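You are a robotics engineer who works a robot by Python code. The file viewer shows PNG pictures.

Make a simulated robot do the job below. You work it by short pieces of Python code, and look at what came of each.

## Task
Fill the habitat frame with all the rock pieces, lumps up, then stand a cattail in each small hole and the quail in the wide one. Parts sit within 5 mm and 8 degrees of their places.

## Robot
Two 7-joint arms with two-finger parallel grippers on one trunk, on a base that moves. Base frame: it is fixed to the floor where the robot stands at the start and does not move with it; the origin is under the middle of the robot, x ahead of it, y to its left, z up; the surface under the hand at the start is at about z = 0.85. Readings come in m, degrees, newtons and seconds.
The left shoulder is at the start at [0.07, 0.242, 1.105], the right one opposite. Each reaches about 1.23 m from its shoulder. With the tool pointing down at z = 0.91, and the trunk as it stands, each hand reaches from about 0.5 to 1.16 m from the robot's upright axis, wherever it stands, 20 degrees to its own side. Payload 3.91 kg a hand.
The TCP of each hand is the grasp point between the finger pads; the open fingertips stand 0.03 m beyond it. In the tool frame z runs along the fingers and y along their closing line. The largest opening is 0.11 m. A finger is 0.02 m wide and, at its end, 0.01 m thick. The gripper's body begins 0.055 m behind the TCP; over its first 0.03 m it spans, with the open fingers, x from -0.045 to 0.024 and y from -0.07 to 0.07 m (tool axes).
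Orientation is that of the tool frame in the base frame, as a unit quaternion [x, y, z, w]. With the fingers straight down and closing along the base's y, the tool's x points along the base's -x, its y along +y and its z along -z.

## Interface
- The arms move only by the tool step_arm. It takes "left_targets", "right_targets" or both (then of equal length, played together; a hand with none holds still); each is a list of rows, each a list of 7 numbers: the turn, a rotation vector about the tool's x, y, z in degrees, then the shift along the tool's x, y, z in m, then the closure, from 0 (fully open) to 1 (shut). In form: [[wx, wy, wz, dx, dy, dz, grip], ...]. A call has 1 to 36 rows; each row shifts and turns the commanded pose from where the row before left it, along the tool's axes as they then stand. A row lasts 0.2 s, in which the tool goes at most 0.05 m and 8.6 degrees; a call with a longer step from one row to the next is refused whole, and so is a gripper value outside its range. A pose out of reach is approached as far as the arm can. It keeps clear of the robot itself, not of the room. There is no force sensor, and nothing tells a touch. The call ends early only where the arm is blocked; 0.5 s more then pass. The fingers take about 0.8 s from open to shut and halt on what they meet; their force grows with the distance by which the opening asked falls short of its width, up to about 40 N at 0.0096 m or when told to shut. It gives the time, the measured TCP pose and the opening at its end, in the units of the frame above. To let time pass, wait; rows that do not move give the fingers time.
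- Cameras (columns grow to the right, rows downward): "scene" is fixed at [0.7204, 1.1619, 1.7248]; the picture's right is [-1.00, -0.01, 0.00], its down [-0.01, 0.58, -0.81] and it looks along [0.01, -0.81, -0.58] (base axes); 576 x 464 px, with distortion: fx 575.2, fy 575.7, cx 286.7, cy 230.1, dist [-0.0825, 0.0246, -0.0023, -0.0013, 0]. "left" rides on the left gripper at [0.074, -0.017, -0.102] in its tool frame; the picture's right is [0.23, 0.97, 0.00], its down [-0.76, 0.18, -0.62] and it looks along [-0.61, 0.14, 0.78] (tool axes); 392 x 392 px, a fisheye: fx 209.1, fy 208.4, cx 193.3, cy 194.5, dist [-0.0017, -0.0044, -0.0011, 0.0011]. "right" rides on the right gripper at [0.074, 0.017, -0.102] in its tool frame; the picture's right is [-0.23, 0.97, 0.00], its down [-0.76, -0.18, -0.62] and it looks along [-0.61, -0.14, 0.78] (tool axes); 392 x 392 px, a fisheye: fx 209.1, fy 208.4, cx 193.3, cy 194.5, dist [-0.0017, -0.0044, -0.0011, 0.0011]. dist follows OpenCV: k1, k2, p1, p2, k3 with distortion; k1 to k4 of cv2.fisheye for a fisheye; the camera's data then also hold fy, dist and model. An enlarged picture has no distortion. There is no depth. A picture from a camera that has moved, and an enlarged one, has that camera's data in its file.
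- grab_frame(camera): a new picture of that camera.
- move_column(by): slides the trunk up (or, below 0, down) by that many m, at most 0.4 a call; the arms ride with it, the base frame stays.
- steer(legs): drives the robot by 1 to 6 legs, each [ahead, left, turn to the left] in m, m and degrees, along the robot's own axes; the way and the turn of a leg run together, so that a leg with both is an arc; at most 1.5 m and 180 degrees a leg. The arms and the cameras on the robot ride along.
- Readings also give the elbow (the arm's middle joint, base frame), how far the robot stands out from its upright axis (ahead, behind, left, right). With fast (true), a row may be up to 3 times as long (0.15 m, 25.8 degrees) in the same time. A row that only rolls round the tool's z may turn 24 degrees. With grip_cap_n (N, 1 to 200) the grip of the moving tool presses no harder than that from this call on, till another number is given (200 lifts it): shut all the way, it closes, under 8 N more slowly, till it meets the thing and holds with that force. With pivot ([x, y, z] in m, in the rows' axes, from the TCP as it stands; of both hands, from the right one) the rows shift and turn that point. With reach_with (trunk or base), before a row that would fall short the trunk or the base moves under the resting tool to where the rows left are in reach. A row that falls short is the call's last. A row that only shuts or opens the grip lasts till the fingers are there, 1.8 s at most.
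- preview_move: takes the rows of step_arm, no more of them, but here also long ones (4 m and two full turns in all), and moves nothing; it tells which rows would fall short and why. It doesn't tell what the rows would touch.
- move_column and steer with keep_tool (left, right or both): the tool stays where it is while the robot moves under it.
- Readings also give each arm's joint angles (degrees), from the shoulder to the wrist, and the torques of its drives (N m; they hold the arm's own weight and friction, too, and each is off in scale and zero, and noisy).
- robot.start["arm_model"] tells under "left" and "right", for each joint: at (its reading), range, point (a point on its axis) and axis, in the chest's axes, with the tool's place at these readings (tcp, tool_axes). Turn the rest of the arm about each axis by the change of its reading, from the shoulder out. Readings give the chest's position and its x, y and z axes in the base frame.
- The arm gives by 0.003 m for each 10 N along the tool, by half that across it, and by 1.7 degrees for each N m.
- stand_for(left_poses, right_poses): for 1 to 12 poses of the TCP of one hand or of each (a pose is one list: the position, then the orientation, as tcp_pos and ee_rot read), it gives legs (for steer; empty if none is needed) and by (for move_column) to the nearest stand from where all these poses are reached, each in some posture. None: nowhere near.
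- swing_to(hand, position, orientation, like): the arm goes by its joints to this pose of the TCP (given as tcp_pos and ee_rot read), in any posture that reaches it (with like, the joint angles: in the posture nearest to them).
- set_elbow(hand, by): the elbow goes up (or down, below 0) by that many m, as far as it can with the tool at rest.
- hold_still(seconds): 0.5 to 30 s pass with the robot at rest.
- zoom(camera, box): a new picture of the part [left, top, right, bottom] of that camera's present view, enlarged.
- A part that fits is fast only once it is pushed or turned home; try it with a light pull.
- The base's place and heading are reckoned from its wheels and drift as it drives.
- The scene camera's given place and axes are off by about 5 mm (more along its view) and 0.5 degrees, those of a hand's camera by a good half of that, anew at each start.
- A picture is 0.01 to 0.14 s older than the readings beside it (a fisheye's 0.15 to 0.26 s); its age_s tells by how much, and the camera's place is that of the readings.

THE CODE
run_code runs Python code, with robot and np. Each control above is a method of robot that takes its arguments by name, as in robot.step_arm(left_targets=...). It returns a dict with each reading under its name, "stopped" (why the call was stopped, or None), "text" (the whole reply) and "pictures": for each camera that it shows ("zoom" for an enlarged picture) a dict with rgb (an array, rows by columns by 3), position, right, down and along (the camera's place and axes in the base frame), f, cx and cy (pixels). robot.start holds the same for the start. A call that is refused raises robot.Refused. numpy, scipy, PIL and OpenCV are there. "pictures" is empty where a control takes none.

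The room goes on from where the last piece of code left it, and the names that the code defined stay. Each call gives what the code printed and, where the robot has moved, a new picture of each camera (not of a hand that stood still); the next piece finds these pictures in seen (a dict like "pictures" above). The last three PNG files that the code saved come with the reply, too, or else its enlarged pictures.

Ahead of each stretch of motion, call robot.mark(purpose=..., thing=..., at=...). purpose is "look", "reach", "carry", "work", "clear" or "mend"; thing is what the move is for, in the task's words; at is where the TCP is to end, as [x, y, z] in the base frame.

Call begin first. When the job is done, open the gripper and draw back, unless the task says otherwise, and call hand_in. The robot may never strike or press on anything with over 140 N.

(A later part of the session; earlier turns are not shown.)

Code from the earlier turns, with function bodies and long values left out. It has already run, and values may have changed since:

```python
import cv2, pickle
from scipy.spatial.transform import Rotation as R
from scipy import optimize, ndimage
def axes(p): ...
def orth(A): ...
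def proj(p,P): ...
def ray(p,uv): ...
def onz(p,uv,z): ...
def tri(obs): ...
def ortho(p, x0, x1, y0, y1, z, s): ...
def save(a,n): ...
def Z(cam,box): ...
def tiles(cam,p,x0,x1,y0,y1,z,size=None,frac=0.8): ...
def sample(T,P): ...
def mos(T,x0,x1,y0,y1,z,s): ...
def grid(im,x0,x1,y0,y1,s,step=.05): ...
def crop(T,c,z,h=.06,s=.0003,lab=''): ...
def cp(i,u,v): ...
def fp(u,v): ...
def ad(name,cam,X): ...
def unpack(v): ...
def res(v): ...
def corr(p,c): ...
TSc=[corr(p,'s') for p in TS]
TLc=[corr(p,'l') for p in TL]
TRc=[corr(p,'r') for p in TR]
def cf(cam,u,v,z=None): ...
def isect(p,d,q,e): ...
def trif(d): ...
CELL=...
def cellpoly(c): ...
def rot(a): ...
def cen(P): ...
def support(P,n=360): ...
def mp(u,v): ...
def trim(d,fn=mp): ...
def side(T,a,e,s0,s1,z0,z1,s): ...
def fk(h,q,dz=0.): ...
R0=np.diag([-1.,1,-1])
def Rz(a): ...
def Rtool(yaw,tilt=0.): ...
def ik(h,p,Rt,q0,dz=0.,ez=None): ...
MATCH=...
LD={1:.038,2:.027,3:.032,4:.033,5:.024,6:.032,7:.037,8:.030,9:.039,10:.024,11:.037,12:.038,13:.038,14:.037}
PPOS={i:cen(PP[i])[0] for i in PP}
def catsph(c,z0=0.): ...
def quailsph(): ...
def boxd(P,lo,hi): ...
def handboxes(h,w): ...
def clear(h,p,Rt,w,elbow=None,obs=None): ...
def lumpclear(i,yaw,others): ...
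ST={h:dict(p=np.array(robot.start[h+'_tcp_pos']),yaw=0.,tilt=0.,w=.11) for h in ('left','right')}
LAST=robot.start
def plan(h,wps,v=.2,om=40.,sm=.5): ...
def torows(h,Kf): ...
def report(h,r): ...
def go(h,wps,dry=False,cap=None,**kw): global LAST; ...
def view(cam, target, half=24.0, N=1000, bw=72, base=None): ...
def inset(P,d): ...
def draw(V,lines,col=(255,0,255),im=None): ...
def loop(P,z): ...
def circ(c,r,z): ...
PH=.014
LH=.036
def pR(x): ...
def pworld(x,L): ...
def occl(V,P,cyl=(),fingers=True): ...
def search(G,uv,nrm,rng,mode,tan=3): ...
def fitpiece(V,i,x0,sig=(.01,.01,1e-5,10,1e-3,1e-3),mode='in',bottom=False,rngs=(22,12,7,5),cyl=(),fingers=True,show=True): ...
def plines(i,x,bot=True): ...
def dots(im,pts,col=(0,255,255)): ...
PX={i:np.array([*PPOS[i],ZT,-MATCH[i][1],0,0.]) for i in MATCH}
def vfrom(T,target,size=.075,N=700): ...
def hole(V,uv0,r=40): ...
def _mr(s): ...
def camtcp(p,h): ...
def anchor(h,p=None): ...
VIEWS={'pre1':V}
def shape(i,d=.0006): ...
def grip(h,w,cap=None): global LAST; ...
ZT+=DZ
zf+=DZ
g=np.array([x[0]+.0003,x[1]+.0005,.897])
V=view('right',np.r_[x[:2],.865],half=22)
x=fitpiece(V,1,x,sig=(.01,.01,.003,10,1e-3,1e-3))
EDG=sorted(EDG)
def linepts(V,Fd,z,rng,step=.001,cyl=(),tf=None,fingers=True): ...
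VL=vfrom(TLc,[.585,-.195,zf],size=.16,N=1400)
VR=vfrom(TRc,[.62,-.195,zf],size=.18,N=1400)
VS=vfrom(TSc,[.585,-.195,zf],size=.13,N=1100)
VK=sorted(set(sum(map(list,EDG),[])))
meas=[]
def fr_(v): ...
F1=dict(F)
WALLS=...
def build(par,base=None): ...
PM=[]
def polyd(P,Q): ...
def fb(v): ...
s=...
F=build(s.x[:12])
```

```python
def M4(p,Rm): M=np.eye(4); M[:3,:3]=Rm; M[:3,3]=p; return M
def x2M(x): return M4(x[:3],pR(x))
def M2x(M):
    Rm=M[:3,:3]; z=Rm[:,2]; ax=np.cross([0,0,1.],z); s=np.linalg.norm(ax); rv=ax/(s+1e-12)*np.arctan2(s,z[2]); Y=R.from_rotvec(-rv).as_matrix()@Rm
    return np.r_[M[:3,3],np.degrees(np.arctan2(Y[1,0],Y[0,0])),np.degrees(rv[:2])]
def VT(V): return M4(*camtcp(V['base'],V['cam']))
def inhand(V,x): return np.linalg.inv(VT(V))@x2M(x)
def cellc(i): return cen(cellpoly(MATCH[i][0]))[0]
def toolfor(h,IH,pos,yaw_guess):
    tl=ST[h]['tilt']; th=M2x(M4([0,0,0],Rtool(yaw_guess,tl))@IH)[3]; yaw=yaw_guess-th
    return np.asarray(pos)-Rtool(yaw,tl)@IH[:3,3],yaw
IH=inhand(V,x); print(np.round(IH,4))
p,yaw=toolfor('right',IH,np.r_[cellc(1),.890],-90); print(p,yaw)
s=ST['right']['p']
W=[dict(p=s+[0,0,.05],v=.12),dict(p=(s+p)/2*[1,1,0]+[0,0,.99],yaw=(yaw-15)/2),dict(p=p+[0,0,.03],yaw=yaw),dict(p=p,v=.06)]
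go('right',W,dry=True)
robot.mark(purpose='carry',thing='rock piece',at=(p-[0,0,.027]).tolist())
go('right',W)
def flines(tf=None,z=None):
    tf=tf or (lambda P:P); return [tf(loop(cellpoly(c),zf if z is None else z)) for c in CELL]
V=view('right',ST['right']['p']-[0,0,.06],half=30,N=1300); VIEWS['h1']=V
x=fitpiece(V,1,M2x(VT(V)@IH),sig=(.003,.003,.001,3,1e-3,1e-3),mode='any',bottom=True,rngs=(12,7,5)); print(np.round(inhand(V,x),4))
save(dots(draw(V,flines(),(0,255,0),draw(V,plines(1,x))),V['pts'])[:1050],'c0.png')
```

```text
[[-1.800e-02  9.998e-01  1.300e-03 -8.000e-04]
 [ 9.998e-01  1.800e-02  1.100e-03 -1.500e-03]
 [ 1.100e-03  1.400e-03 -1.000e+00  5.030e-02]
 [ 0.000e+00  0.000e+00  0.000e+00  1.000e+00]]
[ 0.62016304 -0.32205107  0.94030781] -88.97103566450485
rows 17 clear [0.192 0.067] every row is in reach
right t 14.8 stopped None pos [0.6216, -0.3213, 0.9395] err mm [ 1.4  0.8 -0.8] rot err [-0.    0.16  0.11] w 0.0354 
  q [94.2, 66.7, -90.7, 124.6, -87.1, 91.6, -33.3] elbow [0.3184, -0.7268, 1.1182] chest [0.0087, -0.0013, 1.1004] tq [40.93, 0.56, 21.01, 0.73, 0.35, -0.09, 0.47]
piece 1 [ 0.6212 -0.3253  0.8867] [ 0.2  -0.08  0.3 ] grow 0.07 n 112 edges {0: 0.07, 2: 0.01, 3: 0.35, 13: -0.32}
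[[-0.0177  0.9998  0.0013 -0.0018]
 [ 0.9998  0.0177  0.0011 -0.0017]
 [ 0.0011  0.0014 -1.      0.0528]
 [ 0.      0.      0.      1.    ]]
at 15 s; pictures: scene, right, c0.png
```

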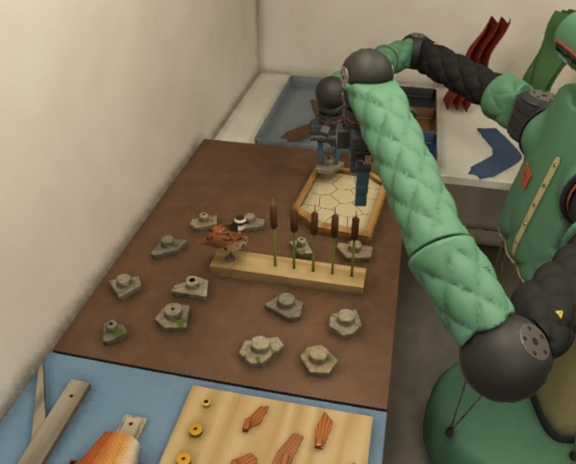

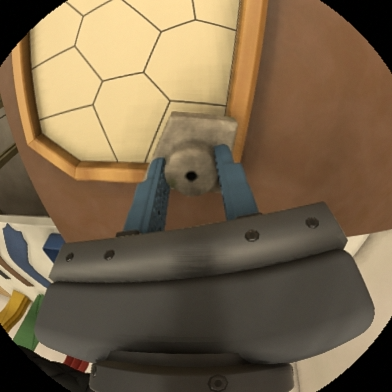

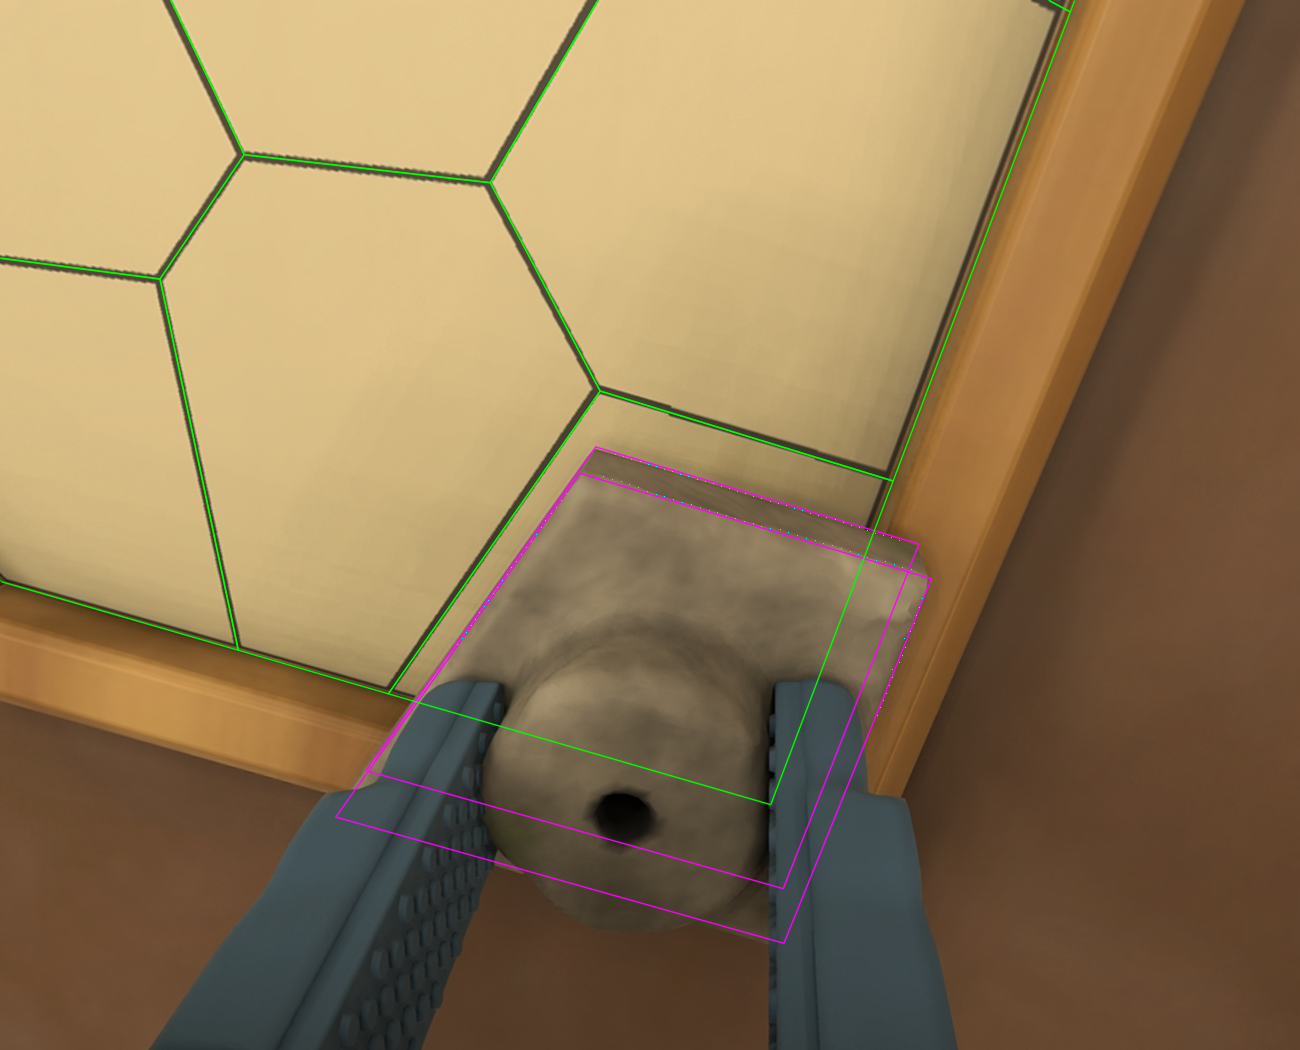

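```python
import inspect
FC=np.array([.585,-.195,0.])
def fitpiece(V,i,x0,sig=(.01,.01,1e-5,10,1e-3,1e-3),mode='in',bottom=False,rngs=(22,12,7,5),cyl=(),fingers=True,show=True,gs=1e-6,dI=.0003):
    G=np.log(V['rgb'].astype(np.float32)+8); x0=np.r_[x0[:6],0.]; x=x0.copy(); sig=np.r_[sig,gs]
    Q=shape(i); E=np.roll(Q,-1,0)-Q; Ln=np.linalg.norm(E,axis=1); No=-np.sign(cen(Q)[1])*np.c_[-E[:,1],E[:,0]]/Ln[:,None]
    for rng in rngs:
        L=[];Nl=[];El=[];B=[];ID=[]
        for k in range(len(Q)):
            if Ln[k]<.008: continue
            t=np.arange(.003,Ln[k]-.0025,.001)/Ln[k]; pts=Q[k]+t[:,None]*E[k]
            v=V['position']-pworld(x,np.r_[pts.mean(0),0]); face=(pR(x)@np.r_[No[k],0])@v/np.linalg.norm(v)
            for z in ([PH,0] if bottom and face>.1 else [PH]):
                L+=[np.r_[p-No[k]*dI*(z==0),z] for p in pts]; Nl+=[np.r_[No[k],0]]*len(pts); El+=[np.r_[E[k]/Ln[k],0]]*len(pts); B+=[(z==0) or face<.04]*len(pts); ID+=[k+(z==0)*10]*len(pts)
        L,Nl,El,B,ID=map(np.array,(L,Nl,El,B,ID)); P=pworld(x,L+Nl*x[6]); c=pworld(x,[0,0,LH*.8])
        ok=~occl(V,P,[(c[0],c[1],LD[i]/2+.0025,x[2]+LH+.001)]+list(cyl),fingers); L,Nl,El,B,ID,P=L[ok],Nl[ok],El[ok],B[ok],ID[ok],P[ok]
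        if len(L)<10: print('piece',i,'too few points'); V['pts']=np.zeros((0,2)); return x[:6]
        uv=proj(V,P); tg=proj(V,pworld(x,L+Nl*x[6]+El*.001))-uv; tg/=np.linalg.norm(tg,axis=1)[:,None]; nr=np.c_[-tg[:,1],tg[:,0]]
        nr*=np.sign(((proj(V,pworld(x,L+Nl*(x[6]+.001)))-uv)*nr).sum(1))[:,None]
        m,g=search(G,uv,nr,rng,'in'); m2,g2=search(G,uv,nr,rng,mode); m[B]=m2[B]; g[B]=g2[B]
        w=np.clip(g/.03,0,1)
        def f(y): return np.r_[((proj(V,pworld(y,L+Nl*y[6]))-m)*nr).sum(1)*w/2.,(y-x0)/sig*2]
        s=optimize.least_squares(f,x,loss=lambda z:_rho(z,7),x_scale=[.001,.001,.001,1,1,1,.001]); x=s.x
    e=-((proj(V,pworld(x,L+Nl*x[6]))-m)*nr).sum(1)*np.linalg.norm(x[:3]-V['position'])/V['f']*1000
    if show: print('piece',i,np.round(x[:3],4),np.round(x[3:6],2),'edges',' '.join('%d:%.2f(%d)'%(k,np.median(e[ID==k]),(w[ID==k]>.5).sum()) for k in np.unique(ID)))
    V['pts']=m[w>.3]; V['good']=int((w>.5).sum()); return x[:6]
def _rho(z,npri):
    t=1+z; r=np.array([2*(t**.5-1),t**-.5,-.5*t**-1.5]); r[0,-npri:]=z[-npri:]; r[1,-npri:]=1; r[2,-npri:]=0; return r
def ftf(y):
    Rm=R.from_rotvec(y[3:6],degrees=True).as_matrix(); c=FC+[0,0,zf]; return M4(c+y[:3]-Rm@c,Rm)
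def ap(M,P): return np.asarray(P)@M[:3,:3].T+M[:3,3]
def pcyl(i,x): c=pworld(x,[0,0,LH*.8]); return [(c[0],c[1],LD[i]/2+.003,x[2]+LH+.001),(pworld(x,np.c_[shape(i,-.001),np.zeros(len(shape(i,-.001)))])[:,:2],x[2]-.001,x[2]+PH+.001)]
PLACED={}
def fitframe(V,held=None,y0=np.zeros(6),sig=(.002,.002,.002,.3,.3,.3)):
    y=np.array(y0,float); cyl=[]
    for j,xj in PLACED.items(): cyl+=pcyl(j,xj)
    if held: cyl+=pcyl(*held)
    for rng in (20,10,6):
        M=ftf(y); o=linepts(V,F,zf,rng,cyl=cyl,tf=lambda P:ap(M,P))
        if not o: print('no lines'); return y
        P,m,nr=[np.vstack([v[k] for v in o.values()]) for k in range(3)]
        s=optimize.least_squares(lambda y:np.r_[((proj(V,ap(ftf(y),P))-m)*nr).sum(1)/2,(y-y0)/sig],y,loss=lambda z:_rho(z,6),x_scale=[.001]*3+[1]*3); y=s.x
    print('frame mm',np.round(y[:3]*1000,2),'deg',np.round(y[3:],2),'n',len(P),len(o),'res px %.2f'%(np.median(np.abs(s.fun[:-6]))*2)); V['fpts']=m; return y
for k,x0 in (('pre1',[.867,-.2085,.847,75.4,0,0]),('pre1b',[.9631,-.2011,.847,75.8,0,0]),('g1',[.9635,-.2,.847,75.8,0,0]),('c1',[.9645,-.2002,.8478,73.9,0,0])):
    xx=fitpiece(VIEWS[k],1,np.array(x0),sig=(.01,.01,.003,10,1e-3,1e-3)); print('  ',k,np.round(inhand(VIEWS[k],xx)[:3,3],4))
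y=fitframe(V,(1,x))
x=fitpiece(V,1,M2x(VT(V)@IH),sig=(.003,.003,.002,3,1e-3,1e-3),mode='any',bottom=True,rngs=(12,7,5)); print(np.round(inhand(V,x)[:3,3],4))
rel=M2x(np.linalg.inv(ftf(y))@x2M(x)); print('rel',np.round((rel[:3]-np.r_[cellc(1),zf])*1000,2),np.round(rel[3:],2))
zl=view('left',np.r_[cellc(1),.88],half=6,N=600,bw=64); save(zl['rgb'],'c0.png')
```

```text
piece 1 [ 0.8664 -0.2083  0.8477] [75.52 -0.   -0.  ] edges 0:-0.03(58) 1:0.01(37) 2:-0.02(63) 3:0.07(43)
   pre1 [ 1.000e-04 -7.000e-04  1.069e-01]
piece 1 [ 0.9636 -0.2015  0.8456] [75.94 -0.   -0.  ] edges 0:-0.05(58) 1:0.15(23) 2:-0.05(50) 3:0.13(43)
   pre1b [-0.0018 -0.0015  0.084 ]
piece 1 [ 0.9647 -0.2003  0.8436] [75.96 -0.   -0.  ] edges 0:-0.07(36) 1:0.36(12) 2:-0.08(34) 3:0.12(43)
   g1 [-0.001  -0.0003  0.0549]
piece 1 [ 0.9646 -0.2003  0.8471] [73.99 -0.   -0.  ] edges 0:-0.03(17) 1:0.35(2) 2:-0.03(31) 3:0.07(43)
   c1 [-0.0009 -0.0016  0.051 ]
frame mm [-1.02  0.03 -0.63] deg [0.15 0.09 0.26] n 300 9 res px 0.15
piece 1 [ 0.6211 -0.3245  0.8885] [ 0.19 -0.08  0.3 ] edges 0:0.06(19) 1:0.22(1) 2:0.02(30) 3:0.21(43) 13:-0.17(43)
[-0.001  -0.0018  0.0511]
rel [ 2.81 -1.75 26.12] [-0.07 -0.23  0.21]
at 15 s; pictures: c0.png
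```

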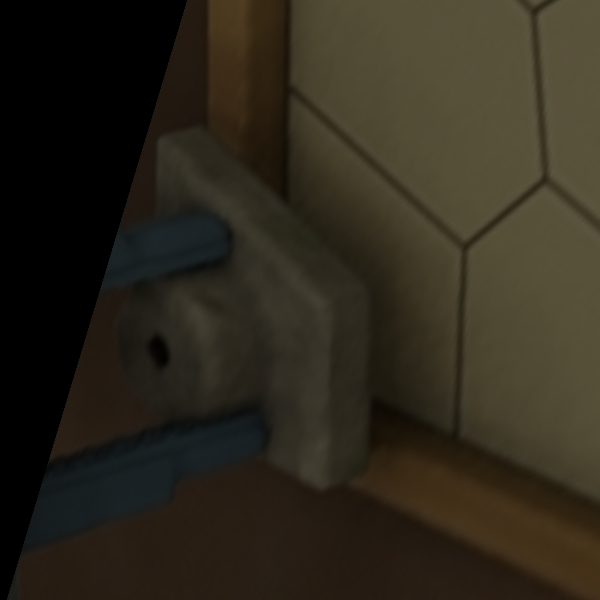

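```python
def shift(h,steps,sm=.4):
    # steps: (dx,dy,dz in mm, dyaw, speed), each from the present aim
    s=ST[h]; return go(h,[dict(p=s['p']+np.array(a[:3])/1000,yaw=s['yaw']+a[3],v=a[4]) for a in steps],sm=sm)
def measure(h,i,IH,zs=.0007,tilt=1e-3,name='c0.png',half=30):
    V=view(h,ST[h]['p']-[0,0,.05],half=half,N=1200)
    x=fitpiece(V,i,M2x(VT(V)@IH),sig=(.003,.003,zs,3,tilt,tilt),mode='any',bottom=True,rngs=(14,8,5),cyl=[c for j,xj in PLACED.items() for c in pcyl(j,xj)])
    y=fitframe(V,(i,x)); M=ftf(y); rel=M2x(np.linalg.inv(M)@x2M(x)); rel[:3]=(rel[:3]-np.r_[cellc(i),zf])*1000
    print('in hand',np.round(inhand(V,x)[:3,3]*1000,2),'REL mm',np.round(rel[:3],2),'deg',np.round(rel[3:],2))
    im=draw(V,flines(lambda P:ap(M,P)),(0,255,0),draw(V,plines(i,x))); save(dots(im,V['pts'])[100:950,100:1100],name)
    return V,x,y,rel
IH=inhand(V,x)
shift('right',[(-4,4,-5,0,.03),(-4,4,-24.5,0,.04)])
V,x,y,rel=measure('right',1,IH)
```

```text
right t 16.3 stopped None pos [0.6162, -0.3177, 0.9133] err mm [ 0.   0.4 -2.5] rot err [-0.    0.16  0.11] w 0.0354 
  q [92.1, 66.7, -91.4, 125.6, -89.3, 89.9, -32.3] elbow [0.3207, -0.7252, 1.1111] chest [0.0087, -0.0012, 1.1005] tq [42.09, 1.43, 20.59, 1.11, 0.62, -0.23, 0.41]
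piece 1 [ 0.6148 -0.3192  0.8628] [ 0.11 -0.1   0.23] edges 0:-0.02(17) 1:0.26(3) 2:0.00(32) 3:0.17(43) 13:-0.14(43)
frame mm [-1.39 -0.24 -2.33] deg [ 0.19 -0.02  0.1 ] n 183 7 res px 0.18
in hand [-0.96 -1.84 51.1 ] REL mm [-2.68  3.86  2.09] deg [ 0.   -0.29  0.24]
at 16 s; pictures: scene, right, c0.png
```

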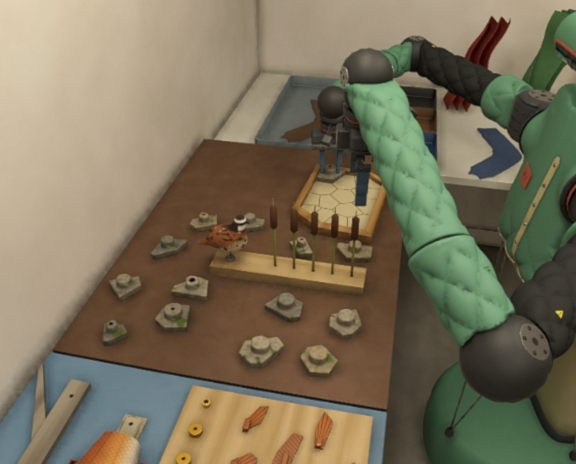

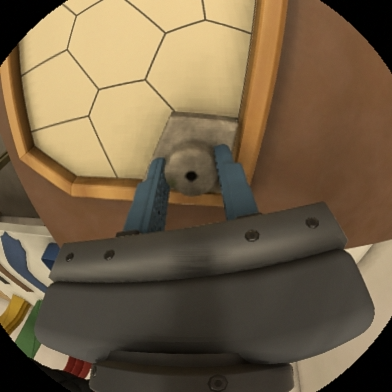

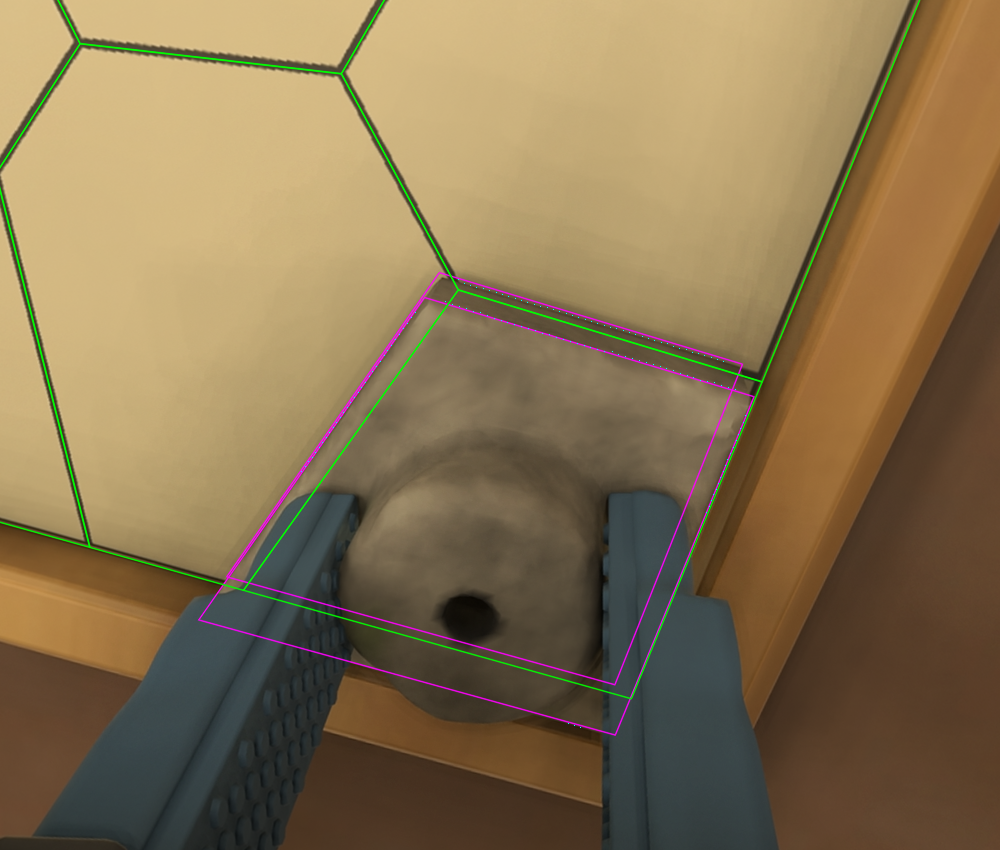

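```python
shift('right',[(2.9,-4.2,-1,0,.01),(2.9,-4.2,-2.6,0,.01)])
V,x,y,rel=measure('right',1,IH)
```

```text
right t 17.6 stopped None pos [0.6186, -0.322, 0.9147] err mm [-0.5  0.3  1.5] rot err [-0.    0.16  0.27] w 0.0354 
  q [92.0, 67.1, -91.3, 125.2, -89.3, 89.8, -33.2] elbow [0.3134, -0.7281, 1.1086] chest [0.0085, -0.0009, 1.1005] tq [39.86, 2.08, 19.75, 0.65, 0.41, 0.06, 0.43]
piece 1 [ 0.6165 -0.3242  0.8646] [-0.75 -0.02  0.21] edges 0:0.14(16) 1:-0.04(3) 2:0.06(31) 3:-0.37(43) 13:0.80(43)
frame mm [-1.55 -1.35  1.63] deg [ 0.56 -0.1   0.  ] n 176 7 res px 0.47
in hand [-0.19 -1.85 50.22] REL mm [-0.62 -0.04  0.79] deg [-0.75 -0.58  0.31]
at 18 s; pictures: scene, right, c0.png
```

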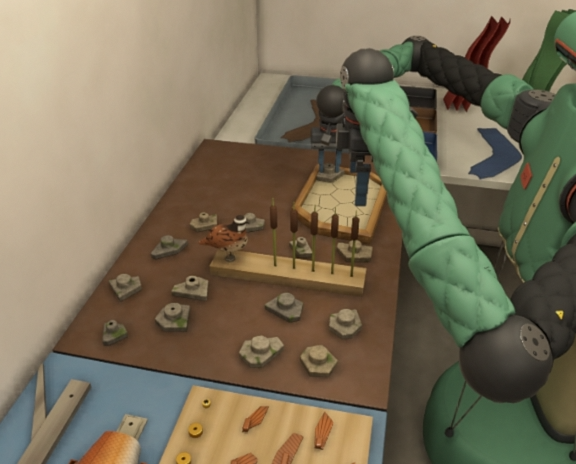

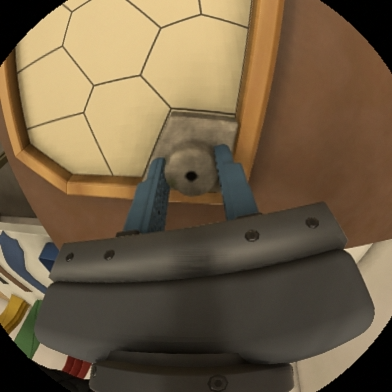

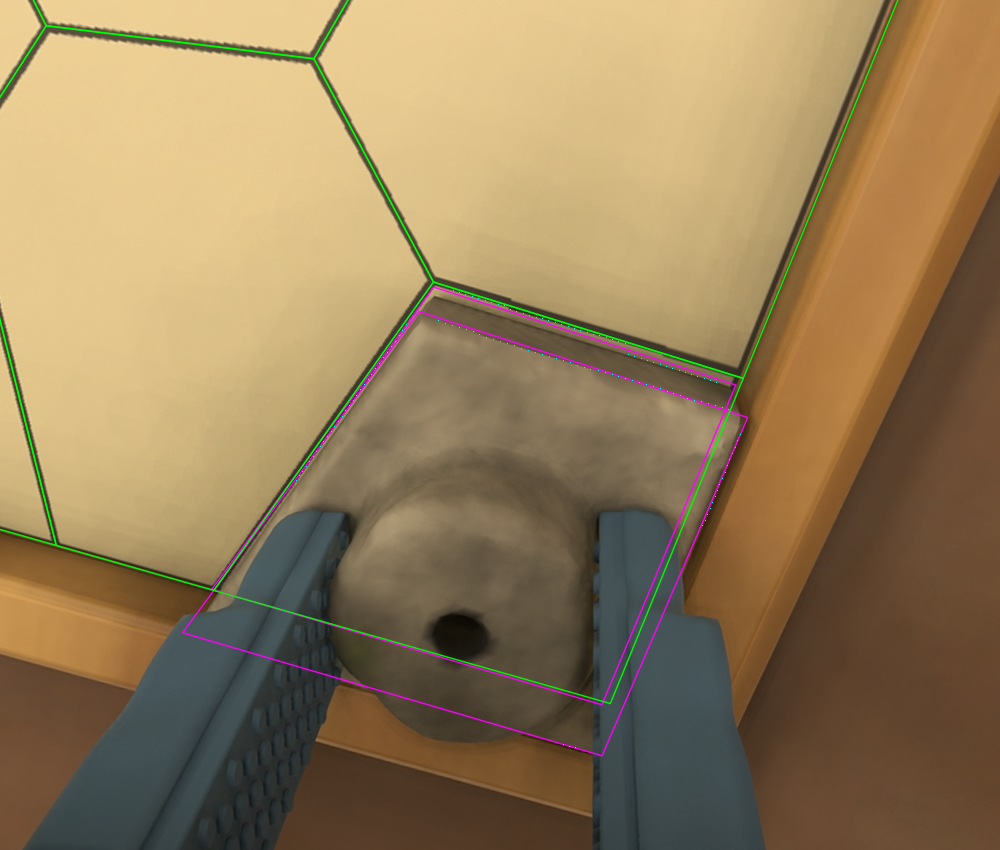

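```python
def fitframe(V,held=None,y0=np.zeros(6),sig=(.004,.004,.004,.3,.3,.3),show=True):
    y=np.array(y0,float)
    for rng in (24,12,6,5):
        M=ftf(y); cyl=[]
        for j,xj in PLACED.items(): cyl+=pcyl(j,M2x(M@x2M(xj)))
        if held: cyl+=pcyl(*held)
        o=linepts(V,F,zf,rng,cyl=cyl,tf=lambda P:ap(M,P))
        if not o: print('no lines'); return y
        P,m,nr=[np.vstack([v[k] for v in o.values()]) for k in range(3)]; sp=2 if rng>10 else .6
        s=optimize.least_squares(lambda y:np.r_[((proj(V,ap(ftf(y),P))-m)*nr).sum(1)/sp,(y-y0)/sig],y,loss=lambda z:_rho(z,6),x_scale=[.001]*3+[1]*3); y=s.x
    if show: print('frame mm',np.round(y[:3]*1000,2),'deg',np.round(y[3:],2),'n',len(P),len(o),'res px %.2f'%(np.median(np.abs(s.fun[:-6]))*sp))
    V['fpts']=m; return y
for VV in (VIEWS['h1'],V):
    x=fitpiece(VV,1,M2x(VT(VV)@IH),sig=(.003,.003,.0003,3,1e-3,1e-3),mode='any',bottom=False,rngs=(6,4)); y=fitframe(VV,(1,x))
    rel=M2x(np.linalg.inv(ftf(y))@x2M(x)); print(np.round(inhand(VV,x)[:3,3]*1000,2),'rel',np.round((rel[:3]-np.r_[cellc(1),zf])*1000,2),np.round(rel[3:],2))
```

```text
piece 1 [ 0.6212 -0.3243  0.8885] [ 0.22 -0.08  0.3 ] edges 0:0.03(19) 1:0.35(1) 2:0.01(30) 3:0.02(43)
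frame mm [-1.01  0.05 -0.49] deg [0.19 0.04 0.27] n 300 9 res px 0.13
[-0.84 -1.72 51.04] rel [ 2.91 -1.63 26.05] [-0.05 -0.27  0.27]
piece 1 [ 0.6164 -0.3246  0.8641] [-0.1  -0.02  0.21] edges 0:0.58(15) 1:0.17(3) 2:0.13(30) 3:-0.02(43)
frame mm [-2.12 -1.15  1.17] deg [ 0.19 -0.51  0.3 ] n 216 8 res px 0.12
[-0.59 -1.96 50.74] rel [-0.83 -0.82 -0.33] [-0.4  -0.21  0.72]
at 18 s; pictures: none, as the robot has not moved
```

```python
ZG=.898; ZTH={'right':.847,'left':.847}; OFFP={'right':np.array([-.0003,-.0012]),'left':np.zeros(2)}
def release(h,i,rel=None,extra=.010):
    s=ST[h]; robot.mark(purpose='clear',thing='rock piece',at=(s['p']+[0,0,.04]).tolist())
    grip(h,LAST[h+'_width']+extra)
    PLACED[i]=np.r_[cellc(i)+(0 if rel is None else rel[:2]/1000),zf,0 if rel is None else rel[3],0,0]
def pre(h,i,yaw,via=(),tilt=0.,up=.045,zl=.03,dry=False):
    s=ST[h]; g=np.r_[PPOS[i]+OFFP[h],ZG]+(Rtool(yaw,tilt)[:,2]*[-1,-1,0]*.022); w=LD[i]+.02
    W=([dict(p=s['p']+[0,0,up],v=.12)] if up else [])+list(via)+[dict(p=g+[0,0,zl+.035],yaw=yaw,tilt=tilt,w=w),dict(p=g+[0,0,zl],v=.08)]
    go(h,W,dry=True)
    if dry: return
    robot.mark(purpose='reach',thing='rock piece',at=g.tolist()); go(h,W); return lookpiece(h,i)
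def lookpiece(h,i):
    V=view(h,np.r_[PPOS[i],.865],half=21,N=900); x0=PX[i].copy(); x0[2]=ZTH[h]
    x=fitpiece(V,i,x0,sig=(.01,.01,.002,10,1e-3,1e-3)); VIEWS['pre%d'%i]=V
    d=x[:3]-VT(V)[:3,3]; print('piece minus tcp mm',np.round(d*1000,1),'map diff',np.round((x[:2]-PPOS[i])*1000,1))
    save(dots(draw(V,plines(i,x)),V['pts'])[100:800,50:850],'c0.png'); return V,x
release('right',1,np.array([-.7,-.8,0,-.3]))
V,x=pre('right',2,-89,via=[dict(p=[.79,-.21,.985])])
```

```text
right t 18.4 stopped None pos [0.6185, -0.3223, 0.9146] err mm [-0.6 -0.   1.4] rot err [ 0.24 -0.08  0.19] w 0.0452 
  q [92.0, 67.2, -91.3, 125.2, -89.4, 89.7, -33.3] elbow [0.3142, -0.7278, 1.1076] chest [0.0082, -0.0009, 1.1005] tq [37.24, 2.08, 18.52, 0.92, 0.24, -0.01, 0.43]
rows 17 clear [0.091 0.073] every row is in reach
right t 22.9 stopped None pos [0.9564, -0.0851, 0.9263] err mm [-0.5 -0.8 -1.7] rot err [-0.16  0.16  0.3 ] w 0.0462 
  q [91.5, 24.0, -90.5, 71.2, -89.0, 90.3, -44.0] elbow [0.5767, -0.4268, 1.1207] chest [0.0112, 0.0024, 1.1085] tq [71.25, 2.17, 21.42, 1.19, 0.44, -0.19, 0.42]
piece 2 [ 0.9536 -0.0868  0.8457] [149.78   0.     0.  ] edges 0:-0.03(50) 1:0.12(24) 2:-0.13(10) 3:-0.07(26) 4:0.13(11)
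piece minus tcp mm [ -1.9   0.6 -81.5] map diff [-3.6 -3.8]
at 23 s; pictures: scene, right, c0.png
```

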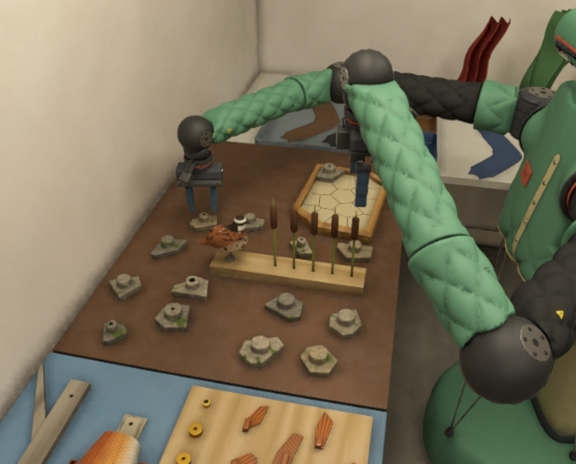

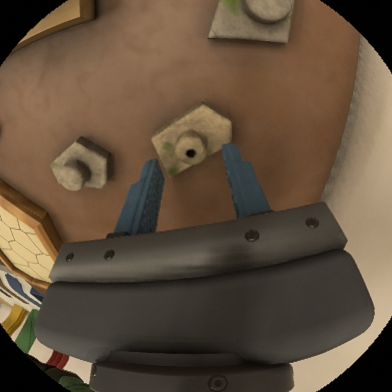

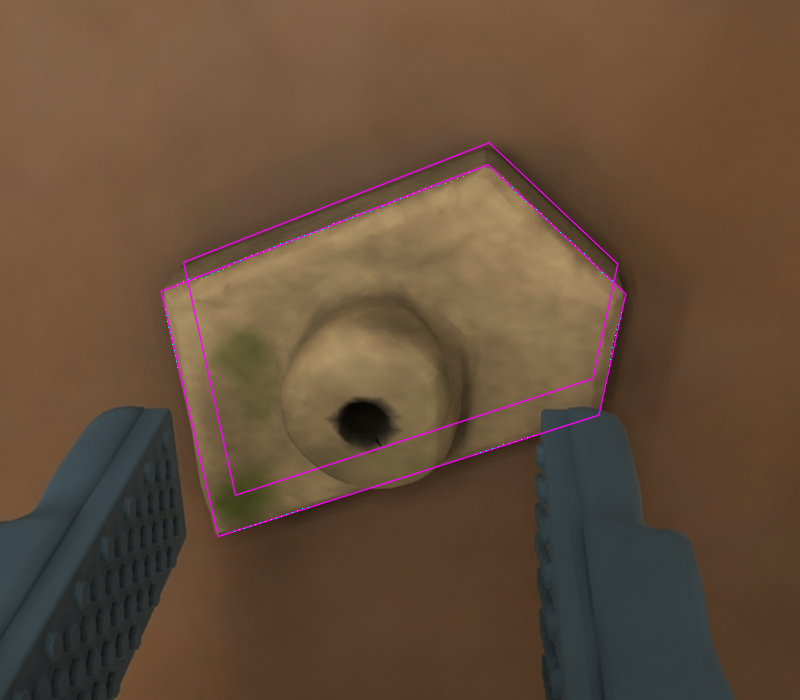

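```python
CO={'right':np.array([-.0005,-.0016,0]),'left':np.array([0.,0,0])}
def pick(h,i,V,x,zl=.03,cap=25):
    s=ST[h]; T=VT(V); Rt=Rtool(s['yaw'],s['tilt']); d=x[:3]-T[:3,3]
    lat=d-Rz(s['yaw'])@R0@CO[h]+Rt[:,2]*[-1,-1,0]*.022; g=s['p']+[lat[0],lat[1],-zl]
    robot.mark(purpose='reach',thing='rock piece',at=g.tolist())
    go(h,[dict(p=g,v=.06)],sm=.4); z1=[LAST[h+'_tcp_pos'][2],g[2],T[2,3]-x[2]-zl+ZTH[h]]
    V=view(h,x[:3]+[0,0,.018],half=22,N=900); x1=fitpiece(V,i,np.r_[x[:2],ZTH[h],x[3:]],sig=(.01,.01,.002,10,1e-3,1e-3)); z1.append(VT(V)[2,3]); VIEWS['g%d'%i]=V
    save(dots(draw(V,plines(i,x1)),V['pts'])[100:800,50:850],'c1.png')
    assert V['good']>35 and np.linalg.norm(x1[:2]-x[:2])<.005,'piece not found'
    grip(h,0.,cap=cap); assert abs(LAST[h+'_width']-LD[i])<.008
    V=view(h,x[:3]+[0,0,.018],half=22,N=900); z1+=[VT(V)[2,3],LAST[h+'_tcp_pos'][2]]; VIEWS['c%d'%i]=V
    dep=np.mean(z1)-ZTH[h]; T=VT(V); x0=x1.copy(); x0[2]=T[2,3]-dep; x0[:2]+=(T-VT(VIEWS['g%d'%i]))[:2,3]
    x2=fitpiece(V,i,x0,sig=(.01,.01,.0005,10,1e-3,1e-3),rngs=(30,20,12,7,5)); IH=inhand(V,x2); print('z',np.round(z1,4),'in hand',np.round(IH[:3,3]*1000,2))
    save(dots(draw(V,plines(i,x2)),V['pts'])[100:800,50:850],'c1.png'); return IH
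def carry(h,i,IH,yawg,via=None,hz=.026,off=(0,0),up=.05,dry=False):
    p,yaw=toolfor(h,IH,np.r_[cellc(i)+np.array(off)/1000,zf-.001+hz],yawg); s=ST[h]['p']
    if via is None: via=[dict(p=(s+p)/2*[1,1,0]+[0,0,1.0],yaw=(yaw+ST[h]['yaw'])/2)]
    W=[dict(p=s+[0,0,up],v=.12)]+list(via)+[dict(p=p+[0,0,.04],yaw=yaw),dict(p=p,v=.06)]
    go(h,W,dry=True)
    if dry: return
    robot.mark(purpose='carry',thing='rock piece',at=(p-[0,0,hz]).tolist()); go(h,W)
def measure(h,i,IH,zs=.0003,tilt=1e-3,name='c0.png',half=32,bottom=False,rngs=(9,6,4),ps=.002):
    V=view(h,ST[h]['p']-[0,0,.05],half=half,N=1300)
    x=fitpiece(V,i,M2x(VT(V)@IH),sig=(ps,ps,zs,3,tilt,tilt),mode='any',bottom=bottom,rngs=rngs)
    y=fitframe(V,(i,x)); M=ftf(y); rel=M2x(np.linalg.inv(M)@x2M(x)); rel[:3]=(rel[:3]-np.r_[cellc(i),zf])*1000
    pm=ST[h]['p']; tw=(np.linalg.inv(M)@VT(V))[:3,3]
    print('in hand',np.round(inhand(V,x)[:3,3]*1000,2),'REL mm',np.round(rel[:3],2),'deg',np.round(rel[3:],2),'tcp(map)-aim',np.round((tw-pm)*1000,2))
    im=draw(V,flines(lambda P:ap(M,P)),(0,255,0),draw(V,plines(i,x,False)))
    save(dots(im,V['pts'])[150:1000,150:1150],name); MLOG.append((h,i,dict(ST[h]),tw,y,rel))
    return V,x,y,rel
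MLOG=[]
IH=pick('right',2,V,x)
carry('right',2,IH,-239,off=(-1,-1))
V,x,y,rel=measure('right',2,IH)
```

```text
right t 24.2 stopped None pos [0.9562, -0.0838, 0.8976] err mm [-0.4 -0.7 -0.4] rot err [-0.16  0.16  0.3 ] w 0.0462 
  q [89.8, 23.8, -91.1, 71.1, -90.1, 88.6, -43.9] elbow [0.5773, -0.4242, 1.1088] chest [0.0109, 0.0025, 1.1086] tq [68.82, 2.7, 19.35, 1.74, 0.33, 0.03, 0.5]
piece 2 [ 0.9544 -0.0838  0.8464] [149.78   0.     0.  ] edges 0:0.05(50) 1:0.03(24) 3:-0.01(19)
right t 25.6 stopped None pos [0.9564, -0.084, 0.8975] err mm [-0.2 -0.9 -0.5] rot err [-0.08 -0.08  0.3 ] w 0.0255 
  q [89.8, 23.8, -91.1, 71.1, -90.2, 88.5, -44.0] elbow [0.5773, -0.4242, 1.1088] chest [0.0113, 0.002, 1.1098] tq [66.78, 2.14, 18.89, 0.82, 0.18, -0.31, 0.37]
piece 2 [ 0.9562 -0.0821  0.847 ] [154.61   0.     0.  ] edges 0:-0.07(43) 1:0.10(23) 2:-0.06(16) 3:-0.69(4) 4:0.15(8)
z [0.8976 0.898  0.8985 0.8982 0.898  0.8975] in hand [ 2.8 -0.8 51. ]
rows 28 clear [0.076 0.074] every row is in reach
right t 31.5 stopped None pos [0.6391, -0.1185, 0.9386] err mm [-0.8 -1.7 -0.8] rot err [-0.1   0.06  0.1 ] w 0.0254 
  q [95.8, 44.6, -93.5, 121.7, -86.6, 88.3, 140.1] elbow [0.4795, -0.597, 1.1482] chest [0.0111, -0.0004, 1.1068] tq [52.24, 0.57, 21.09, 0.23, 0.34, -0.21, 0.4]
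piece 2 [ 0.6398 -0.1202  0.8871] [-1.28 -0.24  0.02] edges 0:0.06(26) 1:-0.27(7) 2:0.10(16) 3:-0.33(5) 4:-0.07(9)
frame mm [ 0.7   2.14 -3.83] deg [-0.16 -0.15  0.25] n 401 15 res px 0.15
in hand [ 2.14 -1.06 51.04] REL mm [-3.35 -4.75 27.6 ] deg [-1.53 -0.09  0.17] tcp(map)-aim [-2.12 -4.43  2.64]
at 32 s; pictures: scene, right, c1.png, c0.png
```

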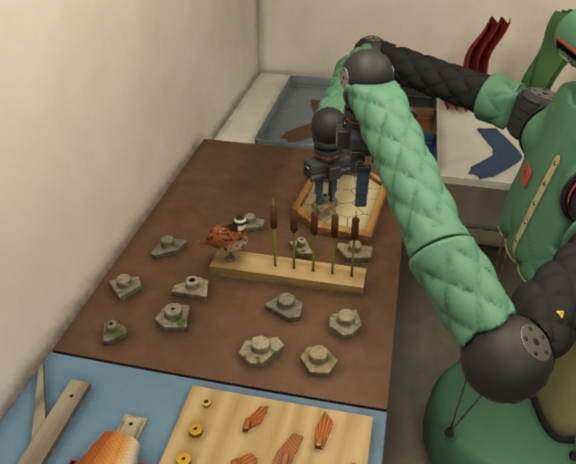

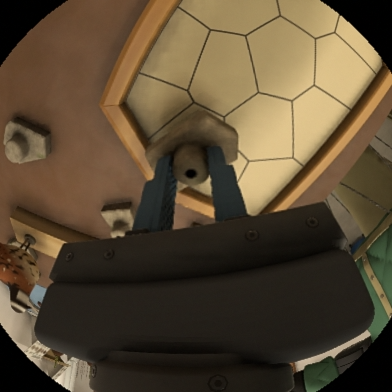

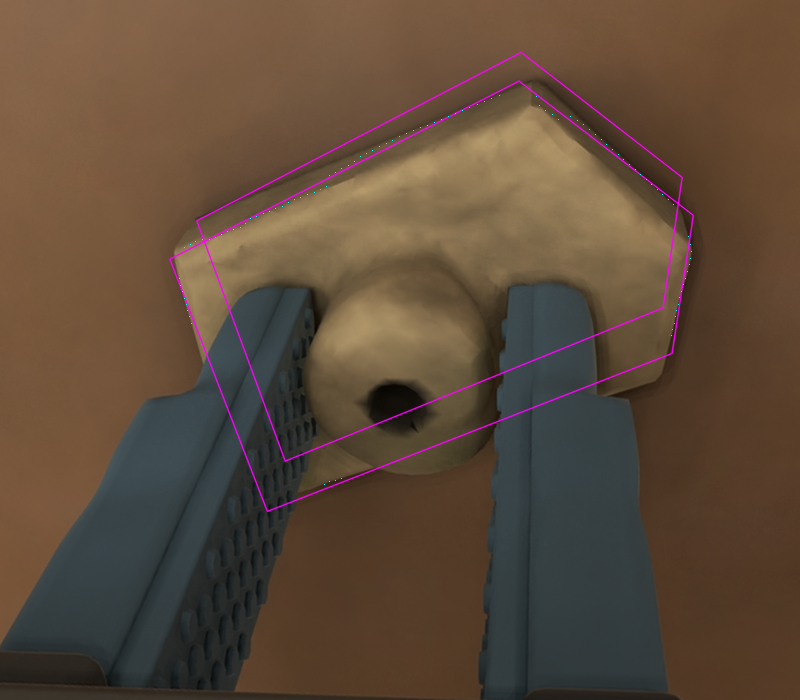

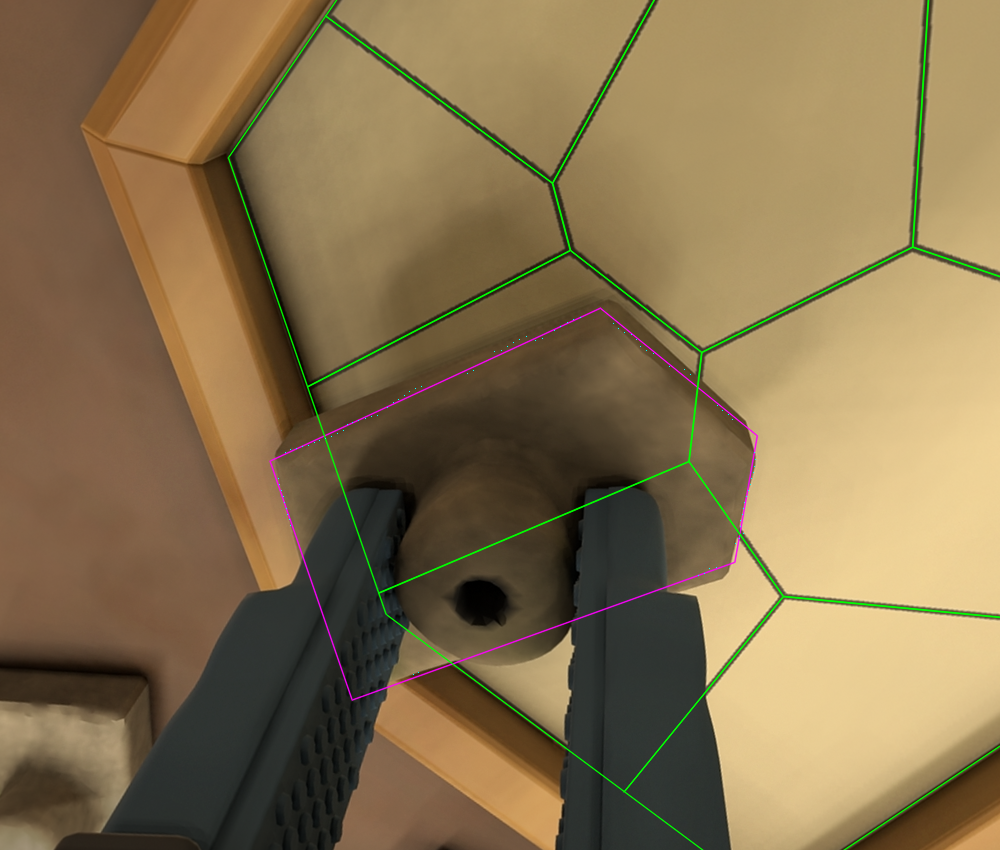

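```python
def handocc(w): return [np.array(b) for b in ([(-.045,-.07,-.13),(.026,.07,-.055)],[(-.0105,w/2-.0005,0),(.0105,w/2+.0115,.029)],[(-.0105,-w/2-.0115,0),(.0105,-w/2+.0005,.029)],[(-.011,w/2-.0005,-.055),(.011,w/2+.0145,0.005)],[(-.011,-w/2-.0145,-.055),(.011,-w/2+.0005,0.005)])]
FO={'right':np.array([-.0003,-.0009,0]),'left':np.zeros(3)}
def occl(V,P,cyl=(),fingers=True):
    o=V['position']; hid=np.zeros(len(P),bool)
    d=o-P; d/=np.linalg.norm(d,axis=1)[:,None]
    S=P[:,None,:]+d[:,None,:]*np.arange(.001,.13,.001)[None,:,None]; S1=S[:,:70]
    for c in cyl:
        if len(c)==4: hid|=((np.hypot(S1[...,0]-c[0],S1[...,1]-c[1])<c[2])&(S1[...,2]<c[3])).any(1)
        else:
            Q,z0,z1=c; E=np.roll(Q,-1,0)-Q; sg=np.sign(cen(Q)[1]); Nn=sg*np.c_[-E[:,1],E[:,0]]/np.linalg.norm(E,axis=1)[:,None]
            hid|=((((S1[...,None,:2]-Q)*Nn).sum(-1).min(-1)>0)&(S1[...,2]>z0)&(S1[...,2]<z1)).any(1)
    if fingers and 'tcp' in V:
        T=VT(V); L=(S-T[:3,3])@T[:3,:3]-FO[V['cam']]
        for b in handocc(V['w']+.001): hid|=(boxd(L,b[0],b[1])<.0009).any(1)
    uv=proj(V,P); N=V['rgb'].shape[0]
    return hid|(uv.min(1)<25)|(uv.max(1)>N-25)
def coarse(V,i,x0,dxy=.004,dth=10,bottom=True,cyl=(),dI=.0004):
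    G=cv2.GaussianBlur(np.log(V['rgb'].astype(np.float32)+8),(0,0),2.); gx=cv2.Sobel(G,cv2.CV_32F,1,0)/8; gy=cv2.Sobel(G,cv2.CV_32F,0,1)/8
    Q=shape(i); E=np.roll(Q,-1,0)-Q; Ln=np.linalg.norm(E,axis=1); No=-np.sign(cen(Q)[1])*np.c_[-E[:,1],E[:,0]]/Ln[:,None]; best=[]
    g=np.arange(-dxy,dxy+1e-6,.00025); D=np.array([(a,b,0) for a in g for b in g])
    for th in np.arange(-dth,dth+.01,.5):
        x=np.array(x0[:6],float); x[3]+=th; L=[];Nl=[];B=[]
        for k in range(len(Q)):
            t=np.arange(.001,Ln[k]-.001,.0015)/Ln[k]; pts=Q[k]+t[:,None]*E[k]
            if not len(t): continue
            v=V['position']-pworld(x,np.r_[pts.mean(0),0]); face=(pR(x)@np.r_[No[k],0])@v/np.linalg.norm(v)
            for z in ([PH,0] if bottom and face>.1 else [PH]):
                L+=[np.r_[p-No[k]*dI*(z==0),z] for p in pts]; Nl+=[np.r_[No[k],0]]*len(pts); B+=[(z==0) or face<.1]*len(pts)
        L,Nl,B=map(np.array,(L,Nl,B)); P=pworld(x,L); c=pworld(x,[0,0,LH*.8]); ok=~occl(V,P,[(c[0],c[1],LD[i]/2+.0015,x[2]+LH)]+list(cyl)); P,L,Nl,B=P[ok],L[ok],Nl[ok],B[ok]
        uv=proj(V,P); tg=proj(V,pworld(x,L+np.c_[-Nl[:,1],Nl[:,0],Nl[:,2]]*.001))-uv; tg/=np.linalg.norm(tg,axis=1)[:,None]; nr=np.c_[-tg[:,1],tg[:,0]]; nr*=np.sign(((proj(V,pworld(x,L+Nl*.001))-uv)*nr).sum(1))[:,None]
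        q=proj(V,P[None]+D[:,None]).astype(np.float32)
        d=cv2.remap(gx,q[...,0],q[...,1],cv2.INTER_LINEAR)*nr[:,0,None]+cv2.remap(gy,q[...,0],q[...,1],cv2.INTER_LINEAR)*nr[:,1,None]
        sc=np.tanh(np.where(B,np.linalg.norm(d,axis=-1)/1.7,np.maximum(-d.mean(-1),0))/.03).sum(1); k=sc.argmax(); x[:3]+=D[k]; best.append((sc[k],x))
    return max(best,key=lambda b:b[0])[1]
ims=[]
for VV in (VIEWS['c2'],V):
    x=coarse(VV,2,M2x(VT(VV)@IH)); print(np.round(x,4))
    x=fitpiece(VV,2,x,sig=(.003,.003,.0005,3,1e-3,1e-3),mode='any',bottom=True,rngs=(5,4)); print(np.round(inhand(VV,x)[:3,3]*1000,2),M2x(M4([0,0,0],R0)@inhand(VV,x))[3:])
    c=proj(VV,x[:3]+[0,0,.01]).astype(int); ims.append(dots(draw(VV,plines(2,x)),VV['pts'])[c[1]-300:c[1]+300,c[0]-350:c[0]+350])
save(np.hstack(ims),'c0.png')
```

```text
[ 9.557000e-01 -8.410000e-02  8.470000e-01  1.501102e+02  0.000000e+00
  0.000000e+00]
piece 2 [ 0.9557 -0.0842  0.8466] [150.04  -0.     0.  ] edges 0:0.23(50) 1:0.33(24) 2:-0.24(16) 3:-0.18(1) 4:0.11(10) 10:-0.23(50) 11:-0.06(24)
[ 0.7  -1.33 51.39] [-1.21289534e+02  1.71604912e-02  5.75060420e-02]
[ 0.6399 -0.1192  0.8872 -3.9129 -0.2438  0.0182]
piece 2 [ 0.6397 -0.119   0.8868] [-4.   -0.24  0.02] edges 0:0.16(22) 1:-0.08(24) 2:-0.02(16) 3:-0.06(1) 4:-0.22(10) 10:0.04(50) 11:-0.05(24)
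[ 1.03 -1.53 51.35] [-1.20805281e+02  1.71621701e-02  5.75123018e-02]
at 32 s; pictures: c0.png
```

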